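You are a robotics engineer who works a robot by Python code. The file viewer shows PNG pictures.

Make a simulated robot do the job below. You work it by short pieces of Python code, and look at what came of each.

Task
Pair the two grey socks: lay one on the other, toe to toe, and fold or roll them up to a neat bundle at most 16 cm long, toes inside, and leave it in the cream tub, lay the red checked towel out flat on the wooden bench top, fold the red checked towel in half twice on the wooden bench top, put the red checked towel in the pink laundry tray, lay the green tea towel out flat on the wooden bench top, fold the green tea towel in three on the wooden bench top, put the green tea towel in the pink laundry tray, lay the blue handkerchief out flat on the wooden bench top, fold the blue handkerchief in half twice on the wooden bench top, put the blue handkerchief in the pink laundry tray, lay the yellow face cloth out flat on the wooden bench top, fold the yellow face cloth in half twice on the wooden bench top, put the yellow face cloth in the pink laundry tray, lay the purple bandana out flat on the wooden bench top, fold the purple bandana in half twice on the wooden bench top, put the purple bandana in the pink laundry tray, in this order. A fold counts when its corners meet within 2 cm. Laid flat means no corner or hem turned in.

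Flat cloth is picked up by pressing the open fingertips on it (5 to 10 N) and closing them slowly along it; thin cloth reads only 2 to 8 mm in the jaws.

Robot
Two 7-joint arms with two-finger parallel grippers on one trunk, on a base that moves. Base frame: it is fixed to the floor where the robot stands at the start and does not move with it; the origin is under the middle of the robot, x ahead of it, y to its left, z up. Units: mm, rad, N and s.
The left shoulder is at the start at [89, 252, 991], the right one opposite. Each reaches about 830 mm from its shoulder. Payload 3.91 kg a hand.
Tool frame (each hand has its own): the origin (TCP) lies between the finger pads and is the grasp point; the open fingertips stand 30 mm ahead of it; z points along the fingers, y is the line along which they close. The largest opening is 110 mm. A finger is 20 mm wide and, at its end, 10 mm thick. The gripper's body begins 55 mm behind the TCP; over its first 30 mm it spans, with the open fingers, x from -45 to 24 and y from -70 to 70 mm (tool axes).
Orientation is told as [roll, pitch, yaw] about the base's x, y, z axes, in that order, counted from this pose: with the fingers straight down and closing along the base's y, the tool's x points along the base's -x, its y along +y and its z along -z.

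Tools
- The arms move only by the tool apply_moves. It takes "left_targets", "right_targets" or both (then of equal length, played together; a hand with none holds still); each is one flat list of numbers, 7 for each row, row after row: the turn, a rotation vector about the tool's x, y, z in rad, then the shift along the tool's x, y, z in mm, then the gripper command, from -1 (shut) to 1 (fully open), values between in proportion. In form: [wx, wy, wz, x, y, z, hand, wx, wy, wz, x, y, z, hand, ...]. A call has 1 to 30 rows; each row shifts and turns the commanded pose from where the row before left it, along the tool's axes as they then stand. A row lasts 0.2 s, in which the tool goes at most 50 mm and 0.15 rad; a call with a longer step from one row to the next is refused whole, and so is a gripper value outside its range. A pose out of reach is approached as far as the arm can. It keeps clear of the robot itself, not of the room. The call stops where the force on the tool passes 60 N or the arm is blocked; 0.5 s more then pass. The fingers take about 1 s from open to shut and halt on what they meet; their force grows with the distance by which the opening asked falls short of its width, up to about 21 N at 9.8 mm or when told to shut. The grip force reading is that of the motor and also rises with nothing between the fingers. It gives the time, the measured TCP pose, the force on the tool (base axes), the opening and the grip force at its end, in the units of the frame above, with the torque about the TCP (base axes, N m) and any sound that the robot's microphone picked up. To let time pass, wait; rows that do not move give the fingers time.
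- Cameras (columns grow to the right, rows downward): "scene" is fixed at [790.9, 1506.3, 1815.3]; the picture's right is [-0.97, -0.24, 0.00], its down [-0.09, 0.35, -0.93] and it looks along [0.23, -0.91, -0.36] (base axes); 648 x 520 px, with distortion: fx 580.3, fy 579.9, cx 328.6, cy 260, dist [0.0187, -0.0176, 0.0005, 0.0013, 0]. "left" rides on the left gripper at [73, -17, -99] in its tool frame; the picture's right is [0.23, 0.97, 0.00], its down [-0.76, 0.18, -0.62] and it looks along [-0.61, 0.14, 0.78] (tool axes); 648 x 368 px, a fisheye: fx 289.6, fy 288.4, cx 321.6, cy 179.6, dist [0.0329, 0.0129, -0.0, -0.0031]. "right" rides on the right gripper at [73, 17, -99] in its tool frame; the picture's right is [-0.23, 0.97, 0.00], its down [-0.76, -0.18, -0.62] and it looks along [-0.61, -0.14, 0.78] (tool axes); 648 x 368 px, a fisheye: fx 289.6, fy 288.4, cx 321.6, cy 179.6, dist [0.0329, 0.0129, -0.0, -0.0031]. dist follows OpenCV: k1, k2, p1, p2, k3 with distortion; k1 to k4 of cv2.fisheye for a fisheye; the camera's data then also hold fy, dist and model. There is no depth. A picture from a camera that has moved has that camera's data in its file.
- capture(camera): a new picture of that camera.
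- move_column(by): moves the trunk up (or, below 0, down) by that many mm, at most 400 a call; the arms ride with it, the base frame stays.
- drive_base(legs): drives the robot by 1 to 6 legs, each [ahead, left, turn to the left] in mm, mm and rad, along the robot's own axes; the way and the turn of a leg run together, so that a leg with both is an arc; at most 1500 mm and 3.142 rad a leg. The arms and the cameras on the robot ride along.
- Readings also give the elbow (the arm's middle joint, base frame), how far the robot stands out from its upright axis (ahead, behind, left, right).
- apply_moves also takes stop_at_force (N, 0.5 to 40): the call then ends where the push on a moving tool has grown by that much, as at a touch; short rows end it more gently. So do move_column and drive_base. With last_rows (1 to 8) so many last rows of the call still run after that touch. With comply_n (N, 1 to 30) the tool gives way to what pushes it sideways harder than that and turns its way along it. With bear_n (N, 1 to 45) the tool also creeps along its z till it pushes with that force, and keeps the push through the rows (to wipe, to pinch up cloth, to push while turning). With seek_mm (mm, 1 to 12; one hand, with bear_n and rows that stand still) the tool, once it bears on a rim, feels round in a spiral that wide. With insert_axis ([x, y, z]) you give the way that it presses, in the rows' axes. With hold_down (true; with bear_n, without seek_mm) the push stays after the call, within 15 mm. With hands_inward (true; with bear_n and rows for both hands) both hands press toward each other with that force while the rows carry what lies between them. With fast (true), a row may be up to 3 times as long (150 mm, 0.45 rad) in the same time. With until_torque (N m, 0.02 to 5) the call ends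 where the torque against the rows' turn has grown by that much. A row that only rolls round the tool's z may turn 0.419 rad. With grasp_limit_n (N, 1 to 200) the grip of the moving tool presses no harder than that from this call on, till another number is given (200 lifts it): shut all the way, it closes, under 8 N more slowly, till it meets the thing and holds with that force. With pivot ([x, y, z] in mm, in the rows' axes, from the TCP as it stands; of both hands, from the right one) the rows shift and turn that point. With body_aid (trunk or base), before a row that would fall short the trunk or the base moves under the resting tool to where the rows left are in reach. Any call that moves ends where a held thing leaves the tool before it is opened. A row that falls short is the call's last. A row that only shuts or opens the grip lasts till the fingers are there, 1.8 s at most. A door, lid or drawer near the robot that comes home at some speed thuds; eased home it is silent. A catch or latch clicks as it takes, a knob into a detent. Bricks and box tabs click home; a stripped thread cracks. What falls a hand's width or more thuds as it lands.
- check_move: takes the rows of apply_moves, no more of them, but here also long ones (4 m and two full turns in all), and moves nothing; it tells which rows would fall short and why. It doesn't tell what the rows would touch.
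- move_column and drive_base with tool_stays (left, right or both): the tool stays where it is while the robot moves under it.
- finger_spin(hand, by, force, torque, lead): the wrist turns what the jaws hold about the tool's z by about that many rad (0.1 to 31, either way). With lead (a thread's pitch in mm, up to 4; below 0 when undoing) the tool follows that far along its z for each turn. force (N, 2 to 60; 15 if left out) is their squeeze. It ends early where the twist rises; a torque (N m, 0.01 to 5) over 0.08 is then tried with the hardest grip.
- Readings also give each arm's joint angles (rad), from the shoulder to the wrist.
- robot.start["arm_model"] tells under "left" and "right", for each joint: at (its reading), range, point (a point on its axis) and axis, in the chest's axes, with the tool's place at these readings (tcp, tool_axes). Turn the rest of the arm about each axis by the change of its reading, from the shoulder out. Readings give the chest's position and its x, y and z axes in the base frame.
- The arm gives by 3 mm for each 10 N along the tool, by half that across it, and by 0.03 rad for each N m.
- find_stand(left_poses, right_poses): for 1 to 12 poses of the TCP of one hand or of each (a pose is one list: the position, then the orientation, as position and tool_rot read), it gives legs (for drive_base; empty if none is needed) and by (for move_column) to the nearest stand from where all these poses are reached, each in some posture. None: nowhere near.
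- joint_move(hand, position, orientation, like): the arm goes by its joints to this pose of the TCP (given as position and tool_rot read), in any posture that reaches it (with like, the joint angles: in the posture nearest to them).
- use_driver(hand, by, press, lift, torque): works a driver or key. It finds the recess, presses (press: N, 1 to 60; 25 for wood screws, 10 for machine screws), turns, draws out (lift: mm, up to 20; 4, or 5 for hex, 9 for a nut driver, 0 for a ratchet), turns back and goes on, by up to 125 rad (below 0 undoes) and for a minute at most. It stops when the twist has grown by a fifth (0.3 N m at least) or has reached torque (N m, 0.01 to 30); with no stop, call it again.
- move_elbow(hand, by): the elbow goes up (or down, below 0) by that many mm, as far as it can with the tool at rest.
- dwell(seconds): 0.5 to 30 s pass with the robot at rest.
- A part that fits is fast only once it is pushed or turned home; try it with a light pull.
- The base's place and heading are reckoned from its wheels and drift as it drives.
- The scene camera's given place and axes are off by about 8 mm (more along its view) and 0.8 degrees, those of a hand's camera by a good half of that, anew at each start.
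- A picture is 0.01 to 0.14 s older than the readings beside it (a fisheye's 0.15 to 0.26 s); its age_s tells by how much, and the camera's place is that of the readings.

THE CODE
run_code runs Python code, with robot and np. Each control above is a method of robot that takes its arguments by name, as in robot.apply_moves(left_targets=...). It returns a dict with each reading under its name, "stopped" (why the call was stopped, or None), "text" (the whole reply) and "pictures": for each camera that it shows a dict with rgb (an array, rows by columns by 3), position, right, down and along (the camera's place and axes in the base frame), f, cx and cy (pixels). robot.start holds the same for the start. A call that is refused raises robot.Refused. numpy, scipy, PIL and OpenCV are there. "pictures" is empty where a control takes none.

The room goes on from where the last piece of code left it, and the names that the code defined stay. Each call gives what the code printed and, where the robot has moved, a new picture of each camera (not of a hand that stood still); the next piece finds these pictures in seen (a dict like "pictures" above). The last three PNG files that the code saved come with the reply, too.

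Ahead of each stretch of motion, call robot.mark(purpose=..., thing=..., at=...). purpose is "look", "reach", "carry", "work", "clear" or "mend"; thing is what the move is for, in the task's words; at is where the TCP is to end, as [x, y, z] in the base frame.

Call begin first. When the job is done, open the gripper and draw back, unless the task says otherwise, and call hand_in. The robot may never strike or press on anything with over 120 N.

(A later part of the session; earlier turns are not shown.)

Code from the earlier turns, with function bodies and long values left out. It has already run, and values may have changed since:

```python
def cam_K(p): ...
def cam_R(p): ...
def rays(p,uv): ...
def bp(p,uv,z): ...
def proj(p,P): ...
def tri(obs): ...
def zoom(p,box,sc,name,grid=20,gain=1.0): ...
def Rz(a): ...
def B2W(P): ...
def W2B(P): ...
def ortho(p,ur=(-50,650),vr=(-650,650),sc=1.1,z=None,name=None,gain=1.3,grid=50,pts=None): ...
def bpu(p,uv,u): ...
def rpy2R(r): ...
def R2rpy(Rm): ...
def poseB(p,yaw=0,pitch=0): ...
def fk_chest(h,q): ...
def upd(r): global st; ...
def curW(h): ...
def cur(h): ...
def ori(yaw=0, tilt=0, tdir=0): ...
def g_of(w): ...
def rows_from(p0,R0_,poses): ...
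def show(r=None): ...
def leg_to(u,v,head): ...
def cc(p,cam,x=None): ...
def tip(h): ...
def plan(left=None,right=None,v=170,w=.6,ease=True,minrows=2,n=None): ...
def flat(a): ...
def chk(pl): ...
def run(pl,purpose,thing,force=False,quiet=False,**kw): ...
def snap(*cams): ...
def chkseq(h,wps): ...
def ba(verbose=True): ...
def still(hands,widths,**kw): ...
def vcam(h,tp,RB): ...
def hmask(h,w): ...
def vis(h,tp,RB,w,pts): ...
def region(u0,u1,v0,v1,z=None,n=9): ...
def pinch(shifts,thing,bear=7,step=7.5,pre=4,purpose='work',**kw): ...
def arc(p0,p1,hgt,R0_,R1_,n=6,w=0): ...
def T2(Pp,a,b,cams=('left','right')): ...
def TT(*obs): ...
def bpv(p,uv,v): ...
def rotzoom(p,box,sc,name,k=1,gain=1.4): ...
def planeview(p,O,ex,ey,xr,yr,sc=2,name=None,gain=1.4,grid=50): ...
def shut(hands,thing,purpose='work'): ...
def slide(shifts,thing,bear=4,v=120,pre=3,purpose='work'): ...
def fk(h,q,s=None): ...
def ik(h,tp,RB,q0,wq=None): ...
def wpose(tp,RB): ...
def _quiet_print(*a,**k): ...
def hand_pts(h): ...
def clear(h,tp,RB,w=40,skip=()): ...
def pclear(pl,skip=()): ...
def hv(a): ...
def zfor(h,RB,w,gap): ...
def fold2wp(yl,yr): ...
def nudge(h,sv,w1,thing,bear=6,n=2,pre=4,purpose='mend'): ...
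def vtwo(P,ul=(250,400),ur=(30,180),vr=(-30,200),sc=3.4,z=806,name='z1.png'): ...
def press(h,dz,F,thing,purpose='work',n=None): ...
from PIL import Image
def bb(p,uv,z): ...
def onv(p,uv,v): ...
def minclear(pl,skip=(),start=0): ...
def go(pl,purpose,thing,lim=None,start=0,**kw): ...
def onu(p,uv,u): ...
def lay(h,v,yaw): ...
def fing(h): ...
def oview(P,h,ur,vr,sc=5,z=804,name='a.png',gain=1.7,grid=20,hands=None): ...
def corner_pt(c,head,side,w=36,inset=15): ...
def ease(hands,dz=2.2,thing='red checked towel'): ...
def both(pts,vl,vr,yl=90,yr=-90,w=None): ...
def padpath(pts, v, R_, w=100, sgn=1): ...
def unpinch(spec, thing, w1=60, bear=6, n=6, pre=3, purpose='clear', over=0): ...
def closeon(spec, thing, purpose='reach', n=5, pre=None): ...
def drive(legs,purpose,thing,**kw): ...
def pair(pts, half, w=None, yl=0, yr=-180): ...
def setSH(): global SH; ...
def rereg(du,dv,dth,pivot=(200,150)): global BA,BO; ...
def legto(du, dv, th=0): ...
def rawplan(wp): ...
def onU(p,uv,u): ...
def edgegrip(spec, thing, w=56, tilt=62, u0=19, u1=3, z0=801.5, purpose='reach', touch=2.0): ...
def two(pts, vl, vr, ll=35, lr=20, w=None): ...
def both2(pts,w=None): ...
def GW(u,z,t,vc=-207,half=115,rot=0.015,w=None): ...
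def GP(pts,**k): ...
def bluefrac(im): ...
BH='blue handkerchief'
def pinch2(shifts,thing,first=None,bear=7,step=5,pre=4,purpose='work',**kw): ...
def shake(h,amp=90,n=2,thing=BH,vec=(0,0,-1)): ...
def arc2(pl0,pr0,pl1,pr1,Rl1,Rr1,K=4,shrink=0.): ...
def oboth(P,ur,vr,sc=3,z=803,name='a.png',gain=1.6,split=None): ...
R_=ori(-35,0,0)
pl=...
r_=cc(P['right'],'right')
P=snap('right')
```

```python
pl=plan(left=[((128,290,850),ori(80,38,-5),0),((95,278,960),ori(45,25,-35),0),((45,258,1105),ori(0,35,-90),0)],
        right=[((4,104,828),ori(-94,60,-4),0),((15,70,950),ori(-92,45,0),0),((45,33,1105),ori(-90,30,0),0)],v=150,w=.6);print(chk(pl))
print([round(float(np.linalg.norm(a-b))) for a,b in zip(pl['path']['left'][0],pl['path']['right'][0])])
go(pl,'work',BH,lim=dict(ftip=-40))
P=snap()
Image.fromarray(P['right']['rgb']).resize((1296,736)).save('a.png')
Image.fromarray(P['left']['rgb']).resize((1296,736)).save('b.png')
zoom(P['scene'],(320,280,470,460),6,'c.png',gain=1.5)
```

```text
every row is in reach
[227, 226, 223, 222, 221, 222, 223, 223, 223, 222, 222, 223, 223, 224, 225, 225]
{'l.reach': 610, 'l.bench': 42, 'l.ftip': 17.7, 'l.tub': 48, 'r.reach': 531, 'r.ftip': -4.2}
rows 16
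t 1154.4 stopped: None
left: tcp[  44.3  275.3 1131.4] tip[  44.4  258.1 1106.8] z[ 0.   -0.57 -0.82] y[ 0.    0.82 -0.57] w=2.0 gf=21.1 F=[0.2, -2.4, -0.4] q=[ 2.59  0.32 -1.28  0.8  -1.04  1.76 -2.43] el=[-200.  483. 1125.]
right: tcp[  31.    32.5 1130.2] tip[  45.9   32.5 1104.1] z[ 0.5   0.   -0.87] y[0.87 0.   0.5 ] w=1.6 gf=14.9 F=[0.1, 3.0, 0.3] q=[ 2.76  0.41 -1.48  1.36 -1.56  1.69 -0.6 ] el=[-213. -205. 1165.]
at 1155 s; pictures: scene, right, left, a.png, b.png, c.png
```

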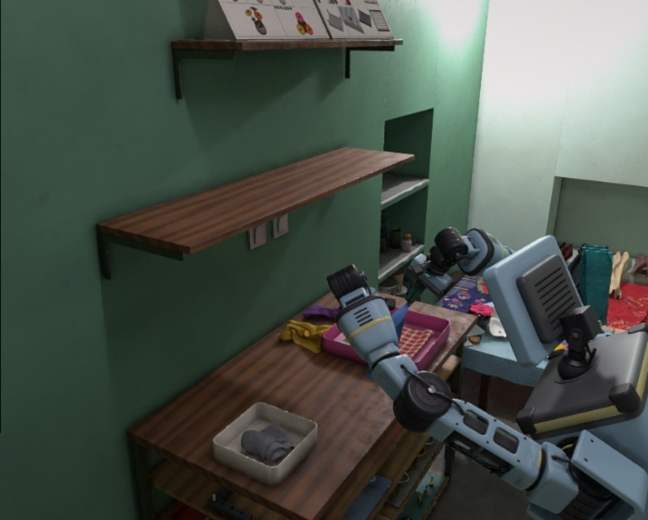

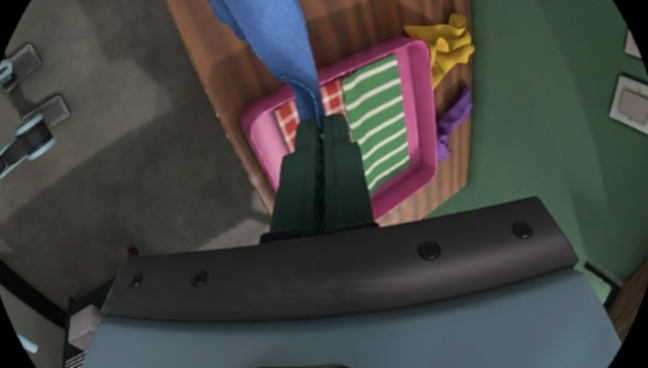

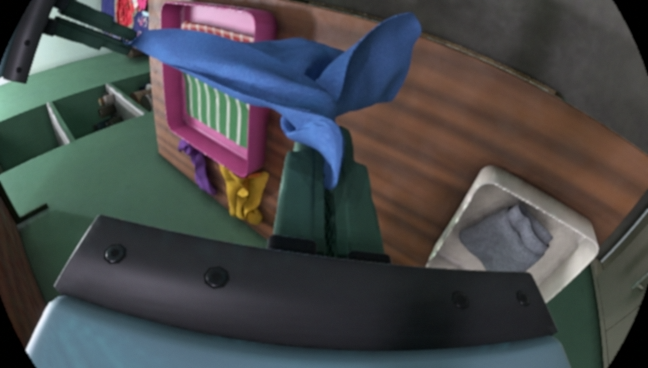

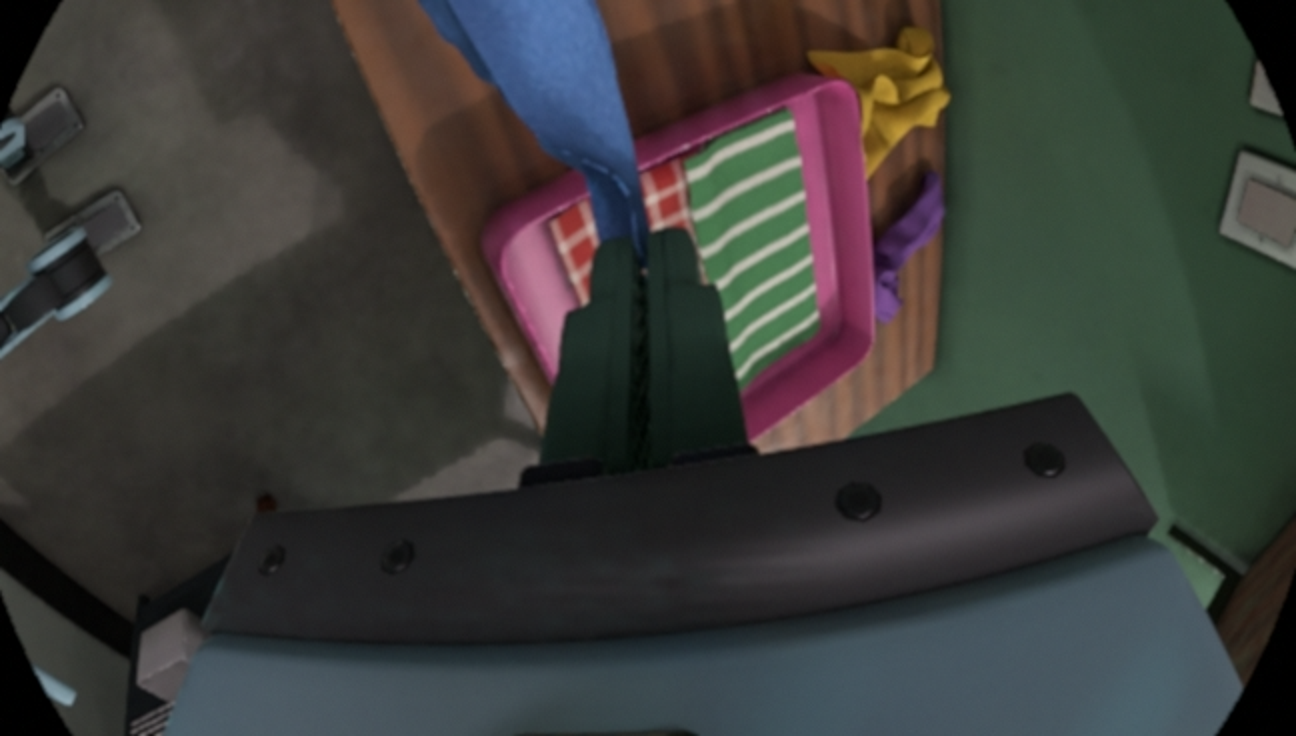

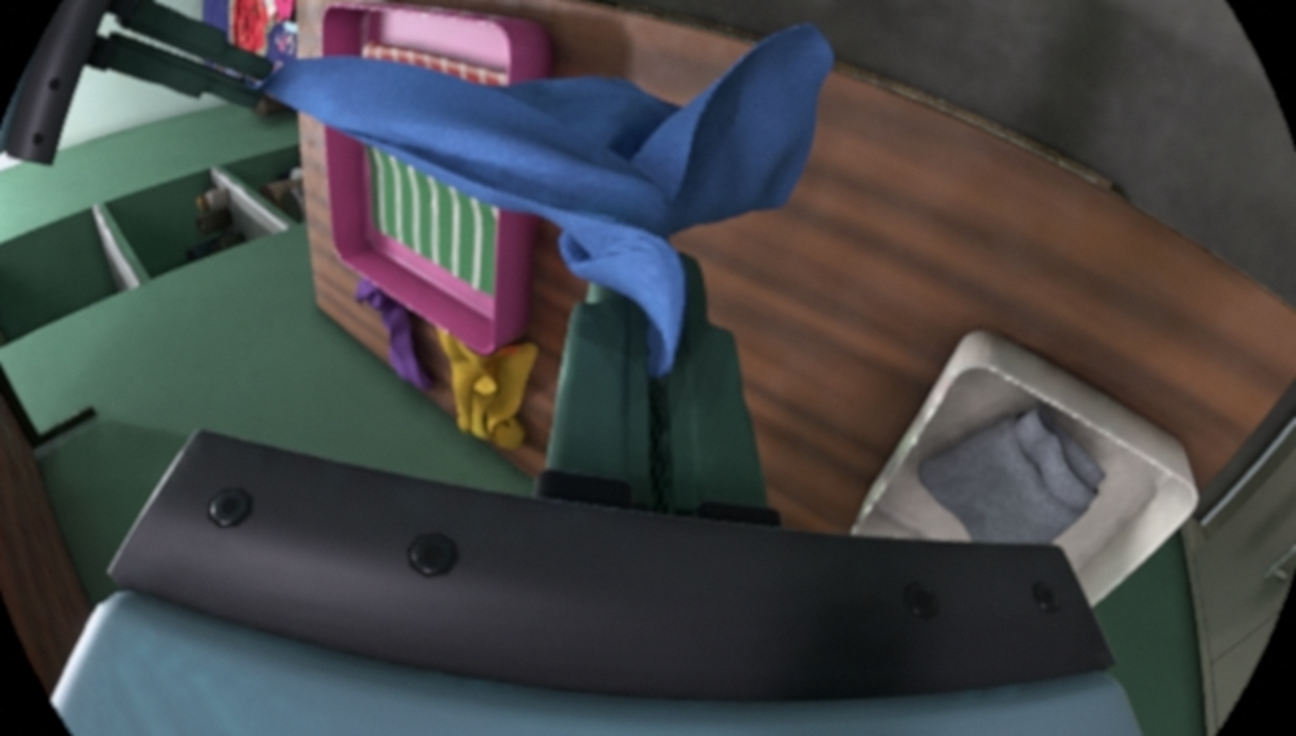

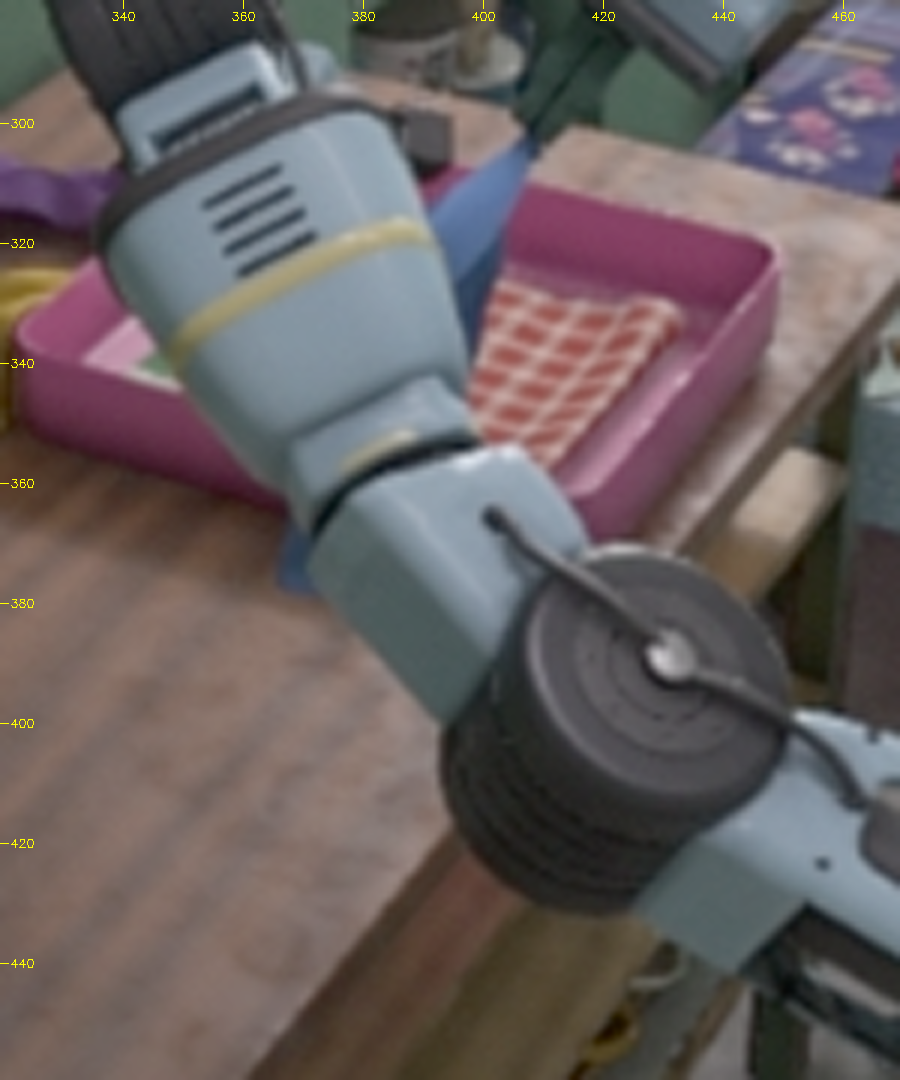

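```python
zoom(P['left'],(240,0,430,200),5,'a.png',gain=1.7,grid=10)
zoom(P['left'],(110,0,330,140),5,'b.png',gain=1.7,grid=10)
zoom(P['right'],(190,0,360,150),6,'c.png',gain=1.7,grid=10)
```

```text
at 1155 s; pictures: a.png, b.png, c.png
```

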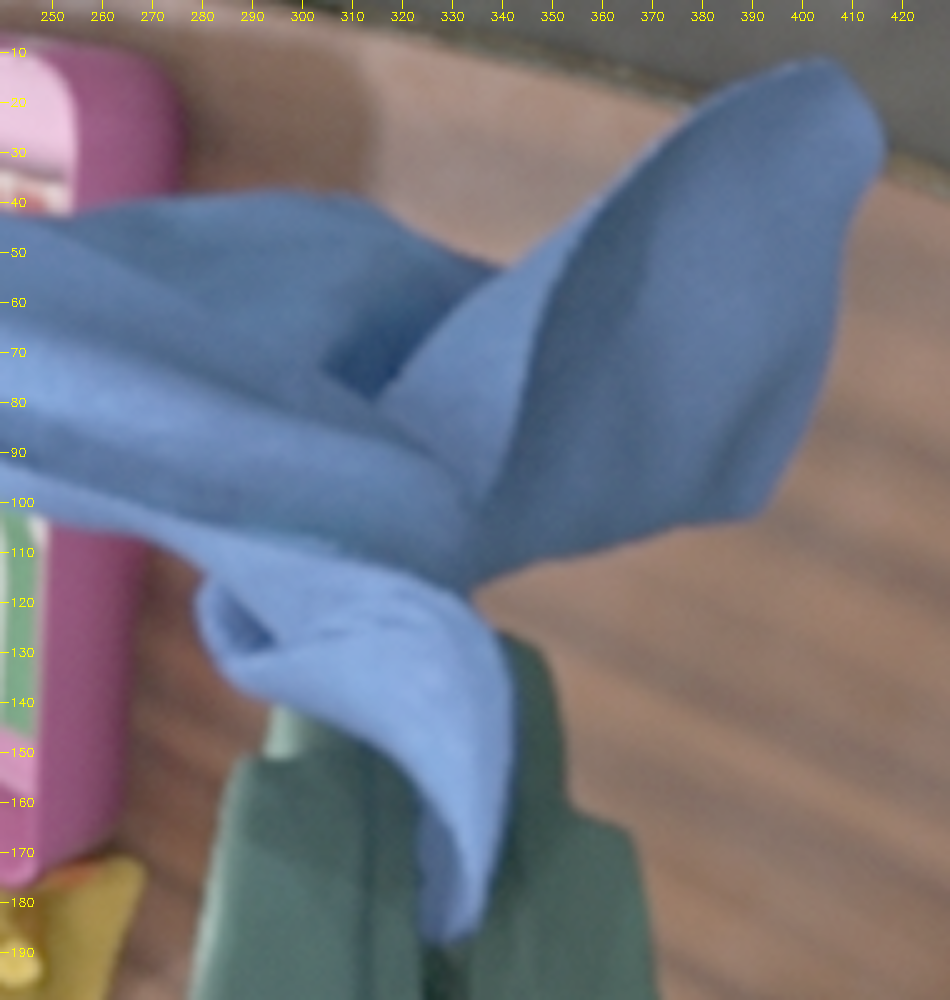

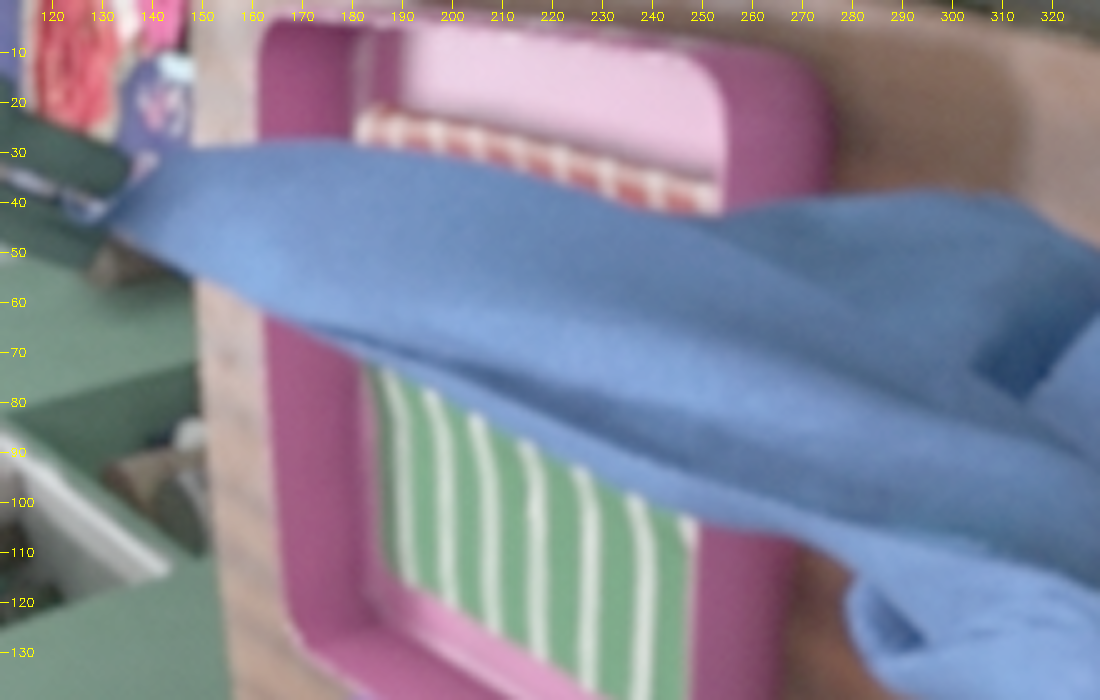

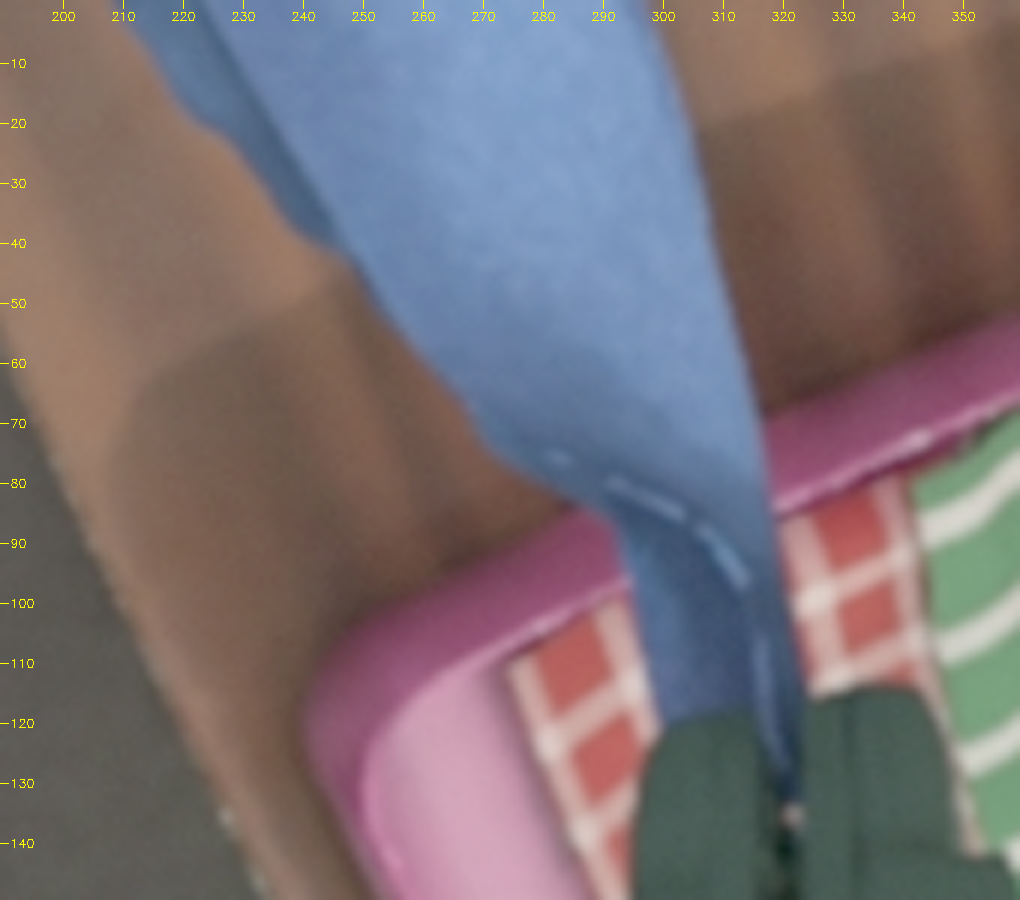

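```python
pl=plan(left=[((45,253,1106),ori(45,35,-90),0),((45,252,1106),ori(110,38,-90),0),((45,256,1106),ori(190,42,-90),0)],v=150,w=.74);print(chk(pl))
go(pl,'mend',BH)
P=snap()
Image.fromarray(P['right']['rgb']).resize((1296,736)).save('a.png')
Image.fromarray(P['left']['rgb']).resize((1296,736)).save('b.png')
zoom(P['scene'],(320,280,470,460),6,'c.png',gain=1.5)
```

```text
every row is in reach
{'l.reach': 610}
rows 25
t 1161.1 stopped: None
left: tcp[  44.6  275.  1125.1] tip[  44.5  254.9 1102.8] z[-0.   -0.67 -0.74] y[ 0.18 -0.73  0.66] w=2.0 gf=20.6 F=[-0.9, -1.9, -1.2] q=[ 2.71  0.39 -1.67  0.86 -0.63  1.56  0.78] el=[-219.  508. 1146.]
right: tcp[  31.6   31.9 1129.8] tip[  46.5   31.8 1103.8] z[ 0.5  -0.   -0.87] y[0.87 0.   0.5 ] w=1.6 gf=15.4 F=[0.9, 2.5, 0.1] q=[ 2.76  0.41 -1.48  1.37 -1.56  1.69 -0.6 ] el=[-213. -203. 1164.]
at 1162 s; pictures: scene, left, a.png, b.png, c.png
```

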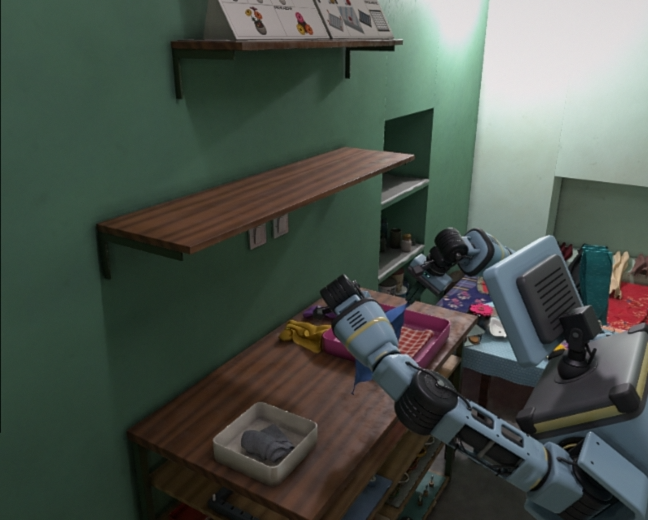

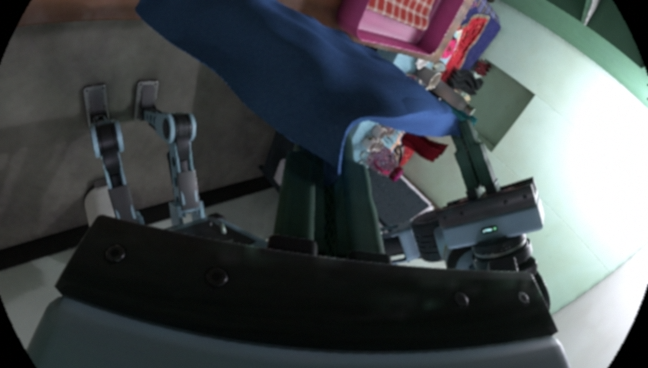

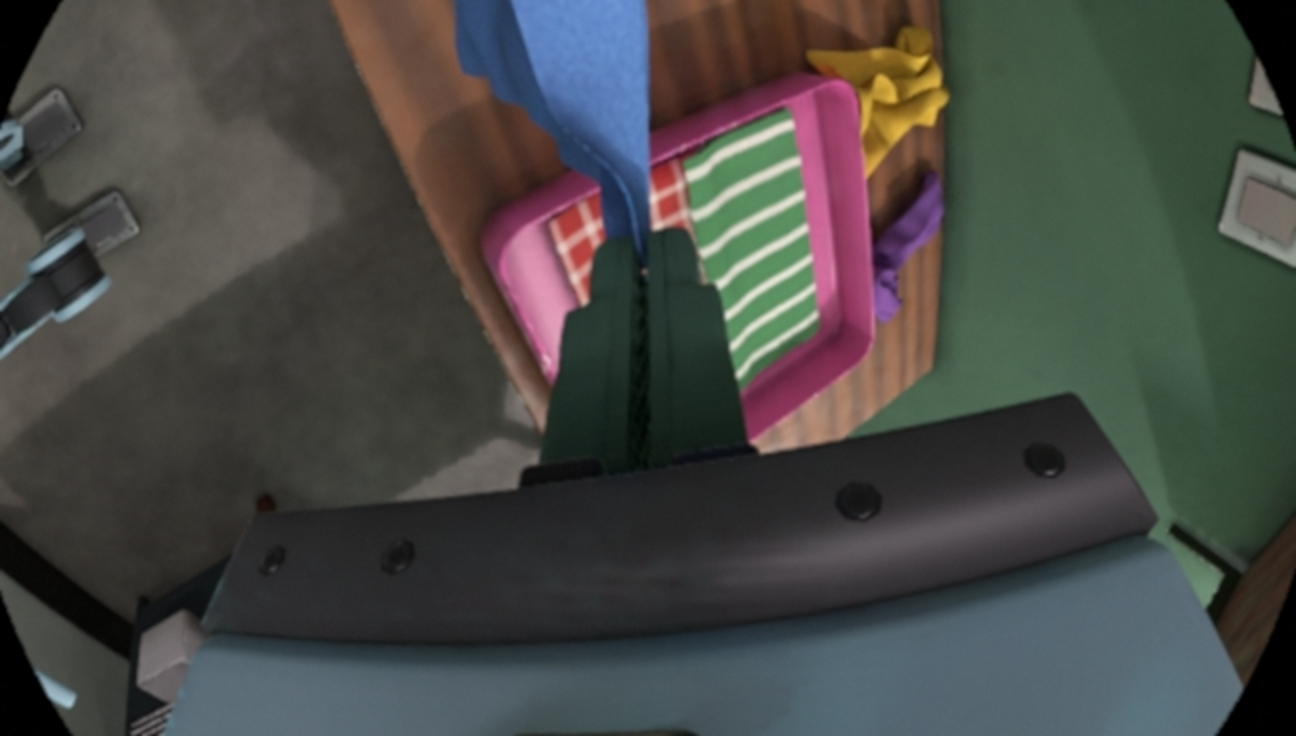

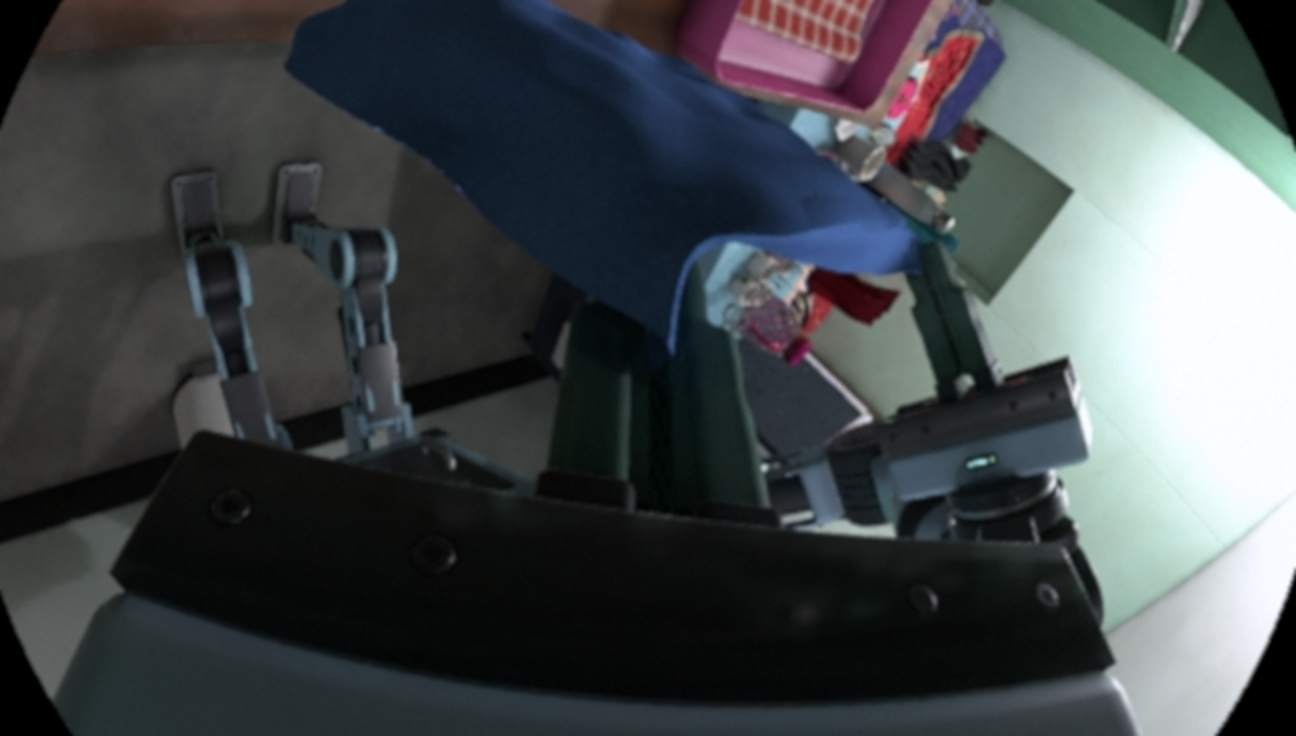

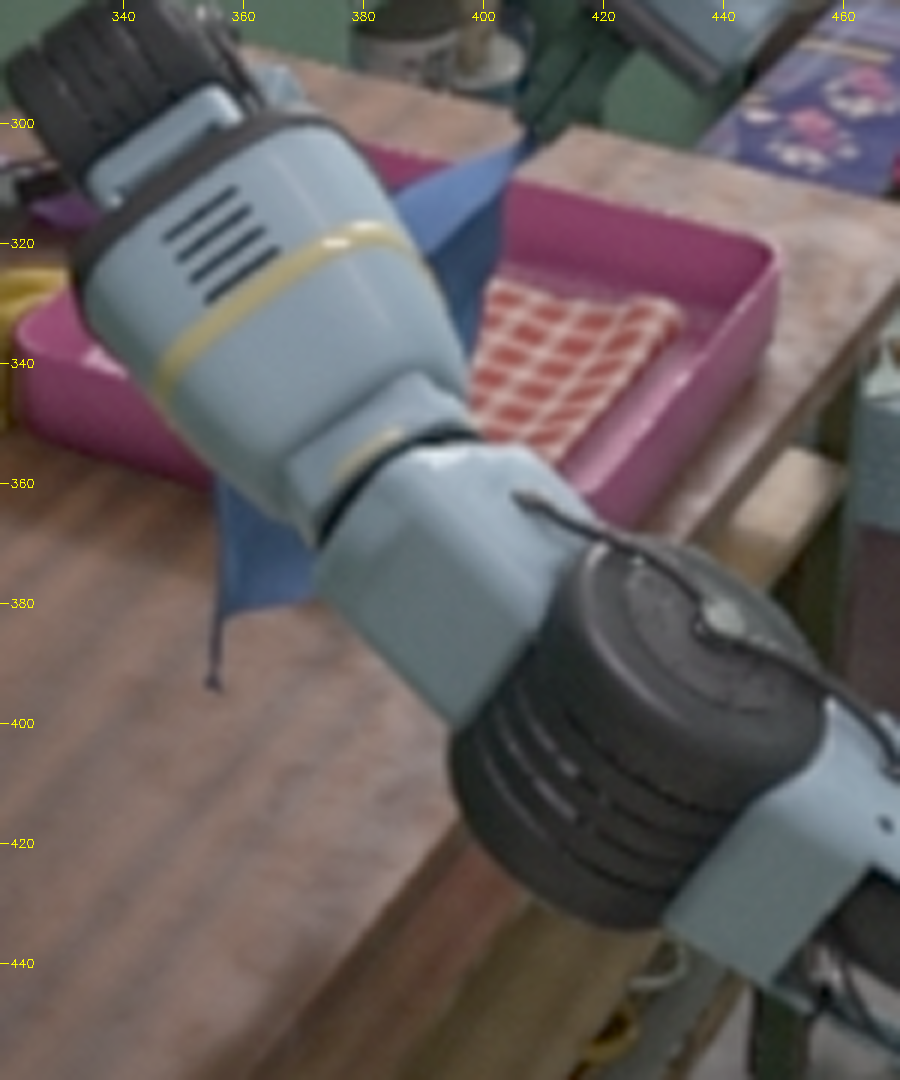

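```python
zoom(P['left'],(130,0,490,210),3.6,'a.png',gain=2.6,grid=20)
zoom(P['left'],(270,90,400,210),8,'b.png',gain=2.6,grid=10)
l_=cc(P['left'],'left')
print(TT((P['left'],'left',(143,33)),(P['scene'],'scene',(355,394))))
for u in(20,40,60):print(onU(l_,(143,33),u),onU(l_,(152,8),u),onU(l_,(340,28),u))
```

```text
(array([ 53., 312., 976.]), [3.3, 3.3])
[ 20. 287. 882.] [ 20. 255. 775.] [  20. -223.  673.]
[ 40. 302. 943.] [ 40. 276. 859.] [  40. -101.  778.]
[  60.  317. 1005.] [ 60. 298. 942.] [ 60.  20. 883.]
at 1162 s; pictures: a.png, b.png
```

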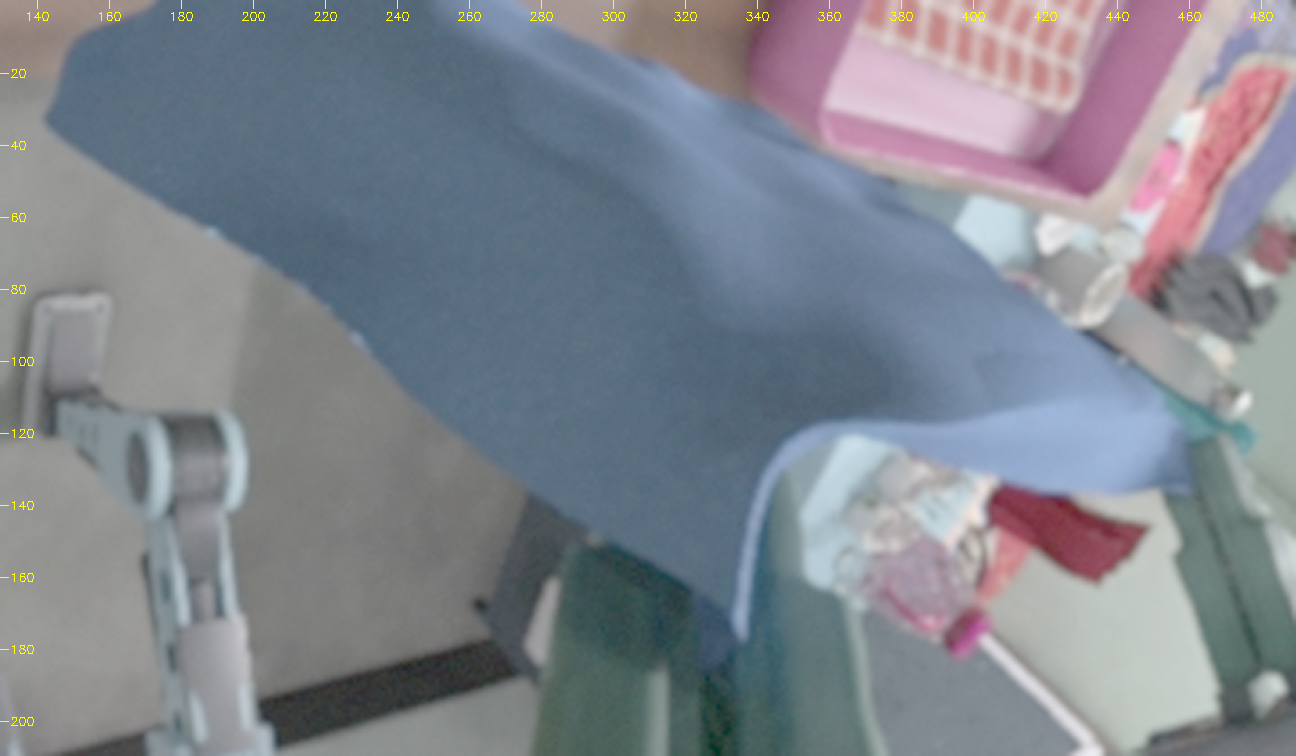

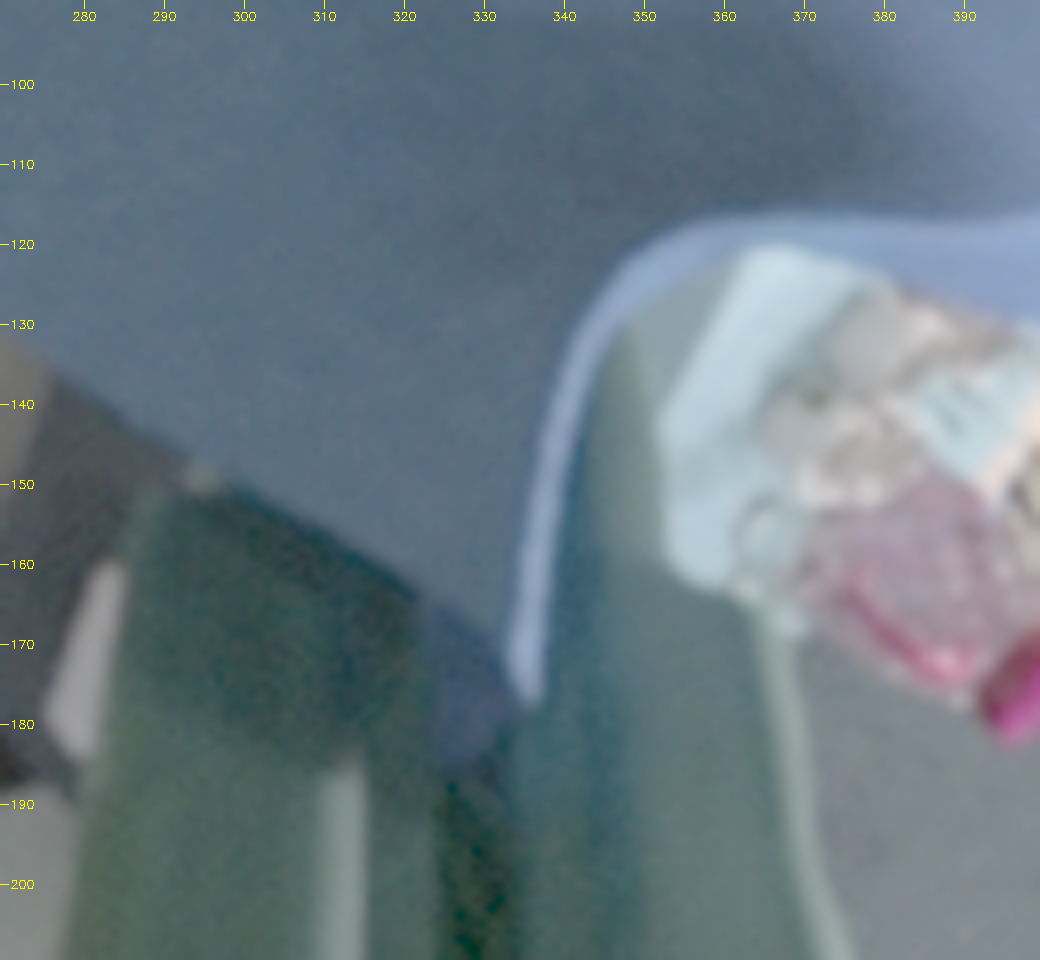

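```python
def rotpair(dang,c1,L=None,K=3):
    pl0,pr0=tip('left'),tip('right');c0=(pl0+pr0)/2;d0=pl0-pr0;d0[2]=0;L0=np.linalg.norm(d0);L=L or L0;Rl,Rr=cur('left')[1],cur('right')[1];A=[];B=[]
    for i in range(1,K+1):
        s=i/K;Q=Rz(np.radians(dang*s));d=Q@d0/L0*(L0+(L-L0)*s);c=c0+(np.array(c1,float)-c0)*s
        A.append((c+d/2,Q@Rl,None));B.append((c-d/2,Q@Rr,None))
    return dict(left=A,right=B)
pl=plan(**rotpair(50,(40,150,1130),L=220),v=140,w=.6);print(chk(pl))
go(pl,'look',BH)
P=snap()
Image.fromarray(P['right']['rgb']).resize((1296,736)).save('a.png')
zoom(P['left'],(100,0,490,210),3.3,'b.png',gain=2.2,grid=20)
zoom(P['scene'],(330,280,450,440),7,'c.png',gain=1.6,grid=10)
```

```text
every row is in reach
{'l.reach': 594, 'r.reach': 634}
Traceback (most recent call last):
  File "code467", line 8, in <module>
    go(pl,'look',BH)
    ~~^^^^^^^^^^^^^^
  File "code257", line 14, in go
    if bad: raise RuntimeError(f'too close {bad}')
            ^^^^^^^^^^^^^^^^^^^^^^^^^^^^^^^^^^^^^^
RuntimeError: too close [(('right', 'reach'), 634)]
at 1163 s; pictures: scene
```

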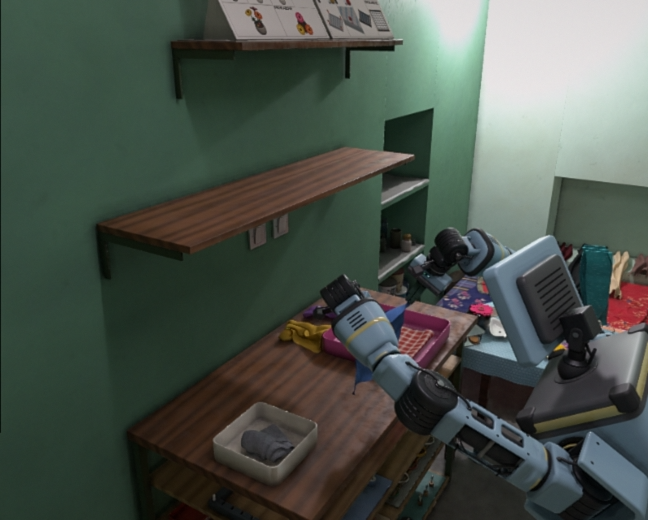

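```python
pl=plan(**rotpair(50,(25,140,1115),L=220),v=140,w=.6);print(chk(pl))
go(pl,'look',BH)
P=snap()
Image.fromarray(P['right']['rgb']).resize((1296,736)).save('a.png')
zoom(P['left'],(100,0,490,210),3.3,'b.png',gain=2.2,grid=20)
zoom(P['scene'],(330,280,450,440),7,'c.png',gain=1.6,grid=10)
```

```text
every row is in reach
{'l.reach': 593, 'r.reach': 612}
rows 9
t 1165.0 stopped: None
left: tcp[ -74.1  219.9 1137.1] tip[ -58.7  206.9 1114.9] z[ 0.51 -0.43 -0.74] y[ 0.67 -0.34  0.66] w=1.9 gf=20.9 F=[-0.2, -0.7, -0.7] q=[ 2.85  0.62 -1.48  1.82 -1.33  1.25  2.35] el=[-272.  576. 1168.]
right: tcp[ 100.4   58.7 1141.7] tip[ 110.    70.  1115.7] z[ 0.32  0.38 -0.87] y[0.56 0.66 0.5 ] w=1.6 gf=14.9 F=[-0.6, -0.9, 0.4] q=[ 2.65  0.23 -1.32  0.76 -1.39  1.62 -1.77] el=[-187. -142. 1144.]
at 1166 s; pictures: scene, right, left, a.png, b.png, c.png
```

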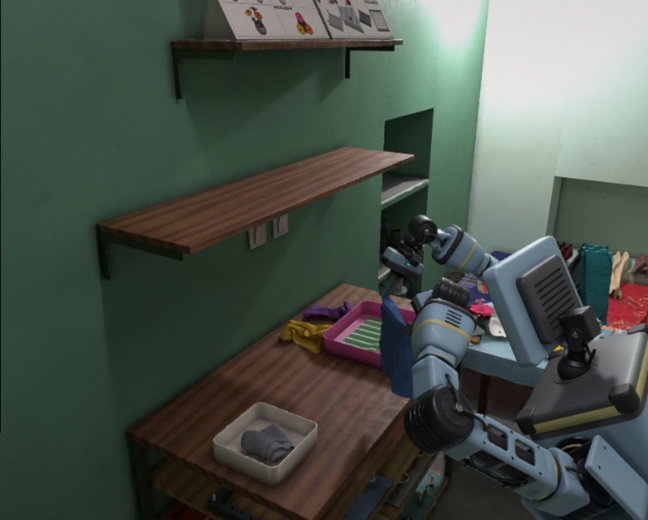

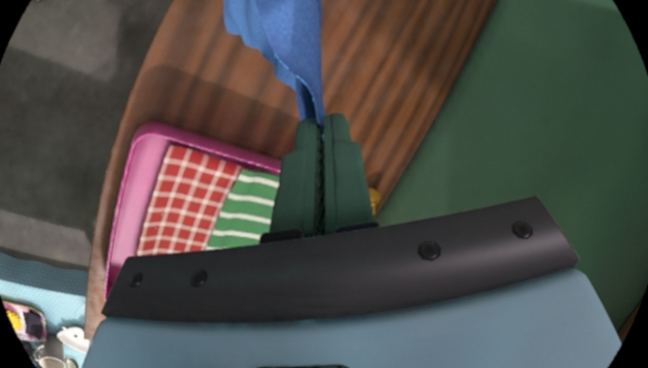

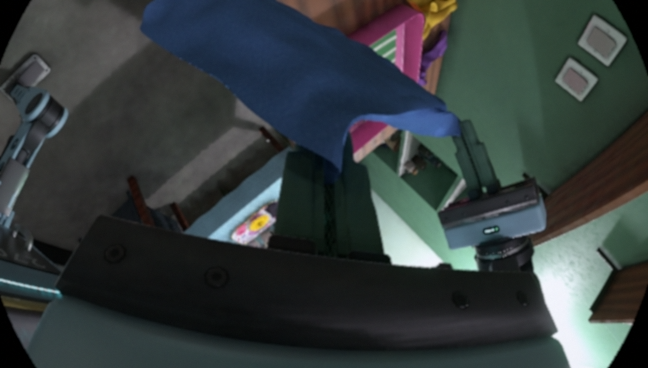

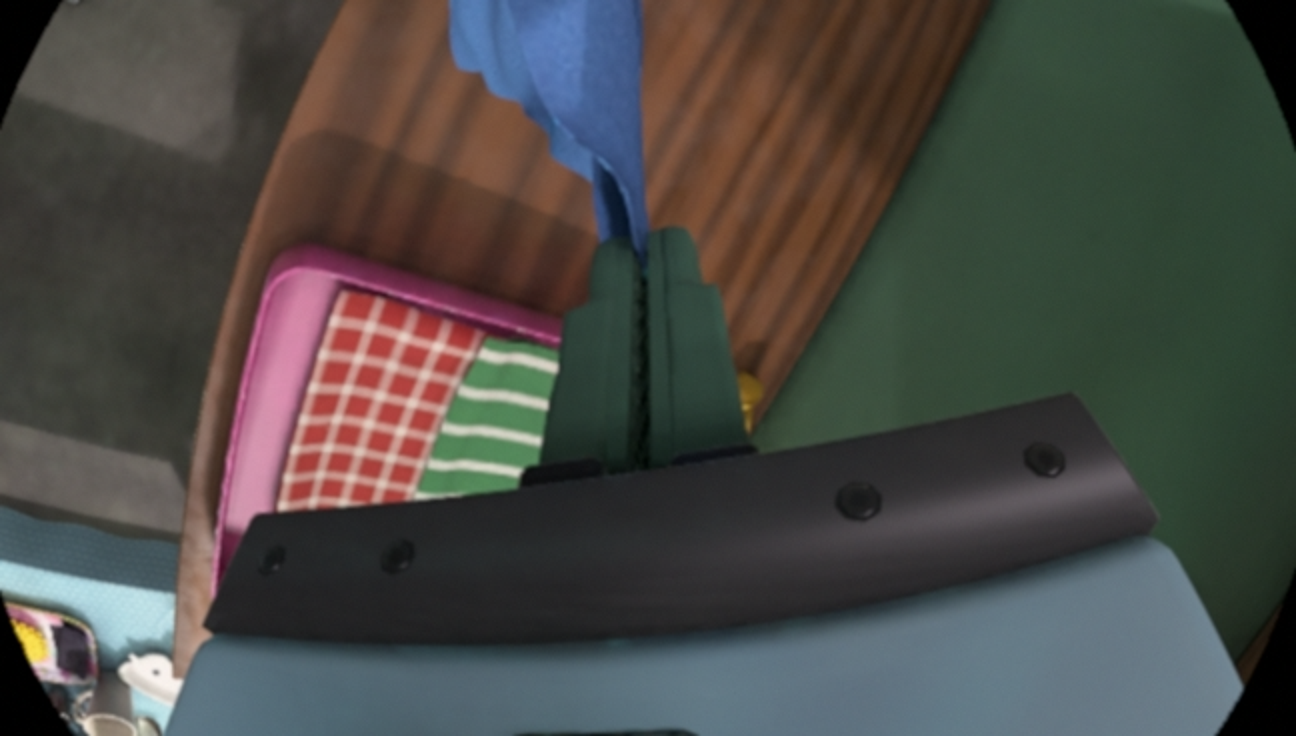

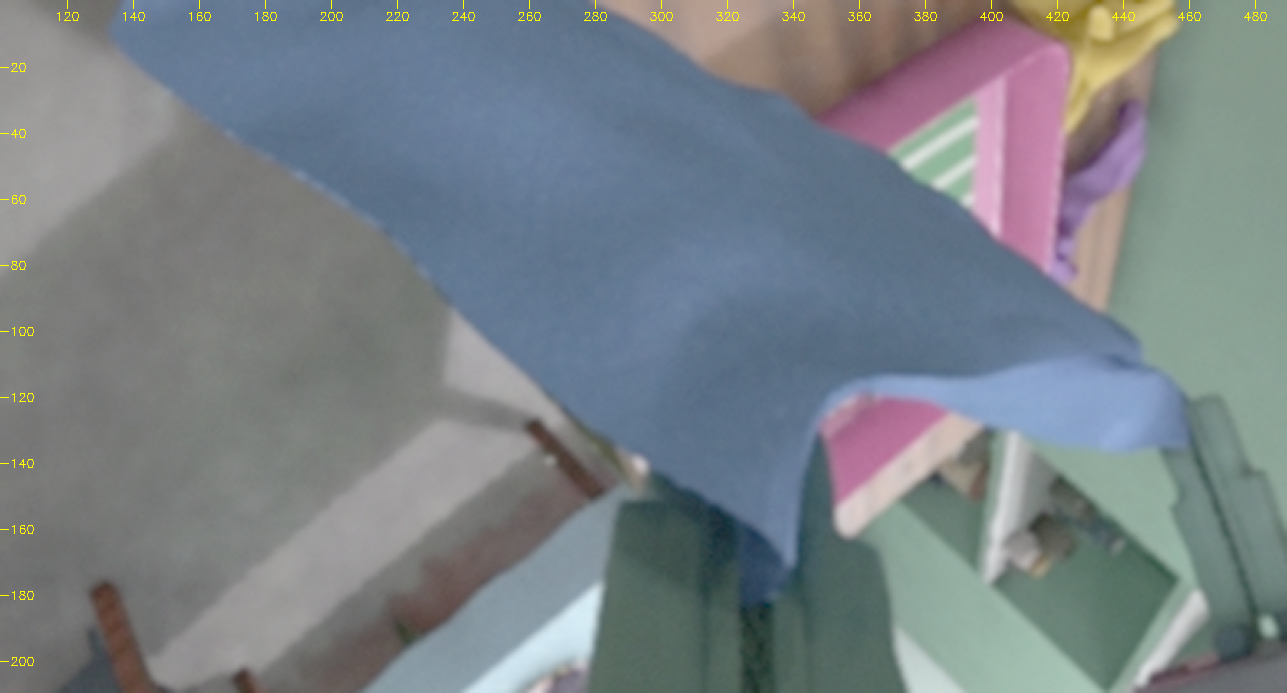

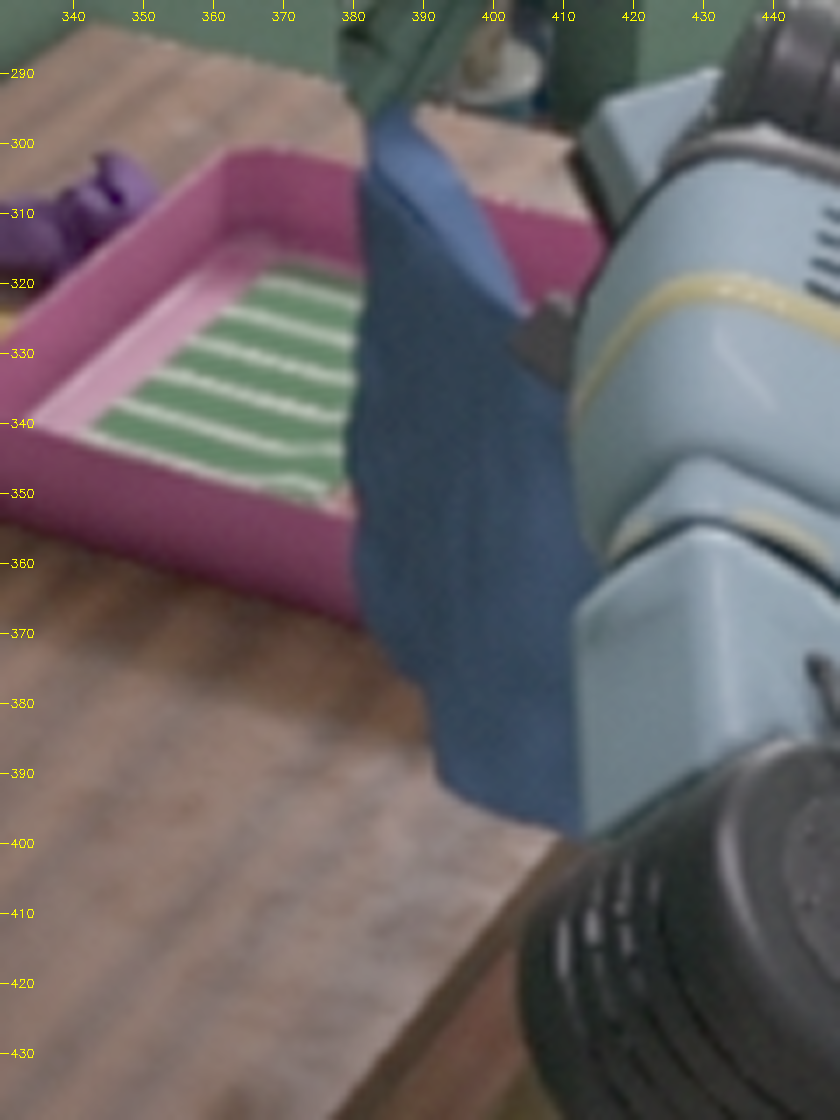

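```python
RL=ori(192,40,-90)
def BP(pts,vl=249,vr=26,w=None): return dict(left=[((u,vl,z),RL,w) for u,z,t in pts],right=[((u,vr,z),ori(-90,t,0),w) for u,z,t in pts])
wp=rotpair(-50,(-40,138,1080),L=222,K=3)
b=BP([(-48,980,30),(-45,905,32),(20,880,35),(112,868,36)])
wp={h:wp[h]+b[h] for h in wp}
pl=plan(**wp,v=140,w=.6);print(chk(pl))
print([round(float(np.linalg.norm(a-b))) for a,b in zip(pl['path']['left'][0],pl['path']['right'][0])])
go(pl,'work',BH)
P=snap()
Image.fromarray(P['right']['rgb']).resize((1296,736)).save('a.png')
zoom(P['left'],(0,0,648,260),2,'b.png',gain=1.8,grid=20)
zoom(P['scene'],(300,330,450,490),6,'c.png',gain=1.6,grid=10)
```

```text
every row is in reach
[217, 218, 219, 219, 220, 220, 220, 222, 222, 223, 223, 223, 223, 223, 223, 223, 223, 223, 223, 223, 223]
{'l.reach': 604, 'l.ftip': 59.4, 'l.tub': 19, 'r.reach': 606, 'r.trayN': 52, 'r.trayL': 49}
rows 21
t 1171.0 stopped: None
left: tcp[107.9 269.8 889.6] tip[107.9 250.3 866.8] z[ 0.   -0.65 -0.76] y[ 0.21 -0.74  0.63] w=1.9 gf=21.5 F=[0.0, -3.0, -0.6] q=[ 2.15  0.36 -1.27  0.87 -1.16  1.43  0.68] el=[-176.  496.  986.]
right: tcp[ 93.7  27.2 891.6] tip[111.4  27.4 867.4] z[ 0.59  0.01 -0.81] y[0.81 0.   0.59] w=1.6 gf=14.9 F=[1.3, 2.4, 0.2] q=[ 2.4   0.52 -1.7   1.61 -1.98  1.27 -0.37] el=[-184. -232. 1049.]
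at 1172 s; pictures: scene, right, left, a.png, b.png, c.png
```

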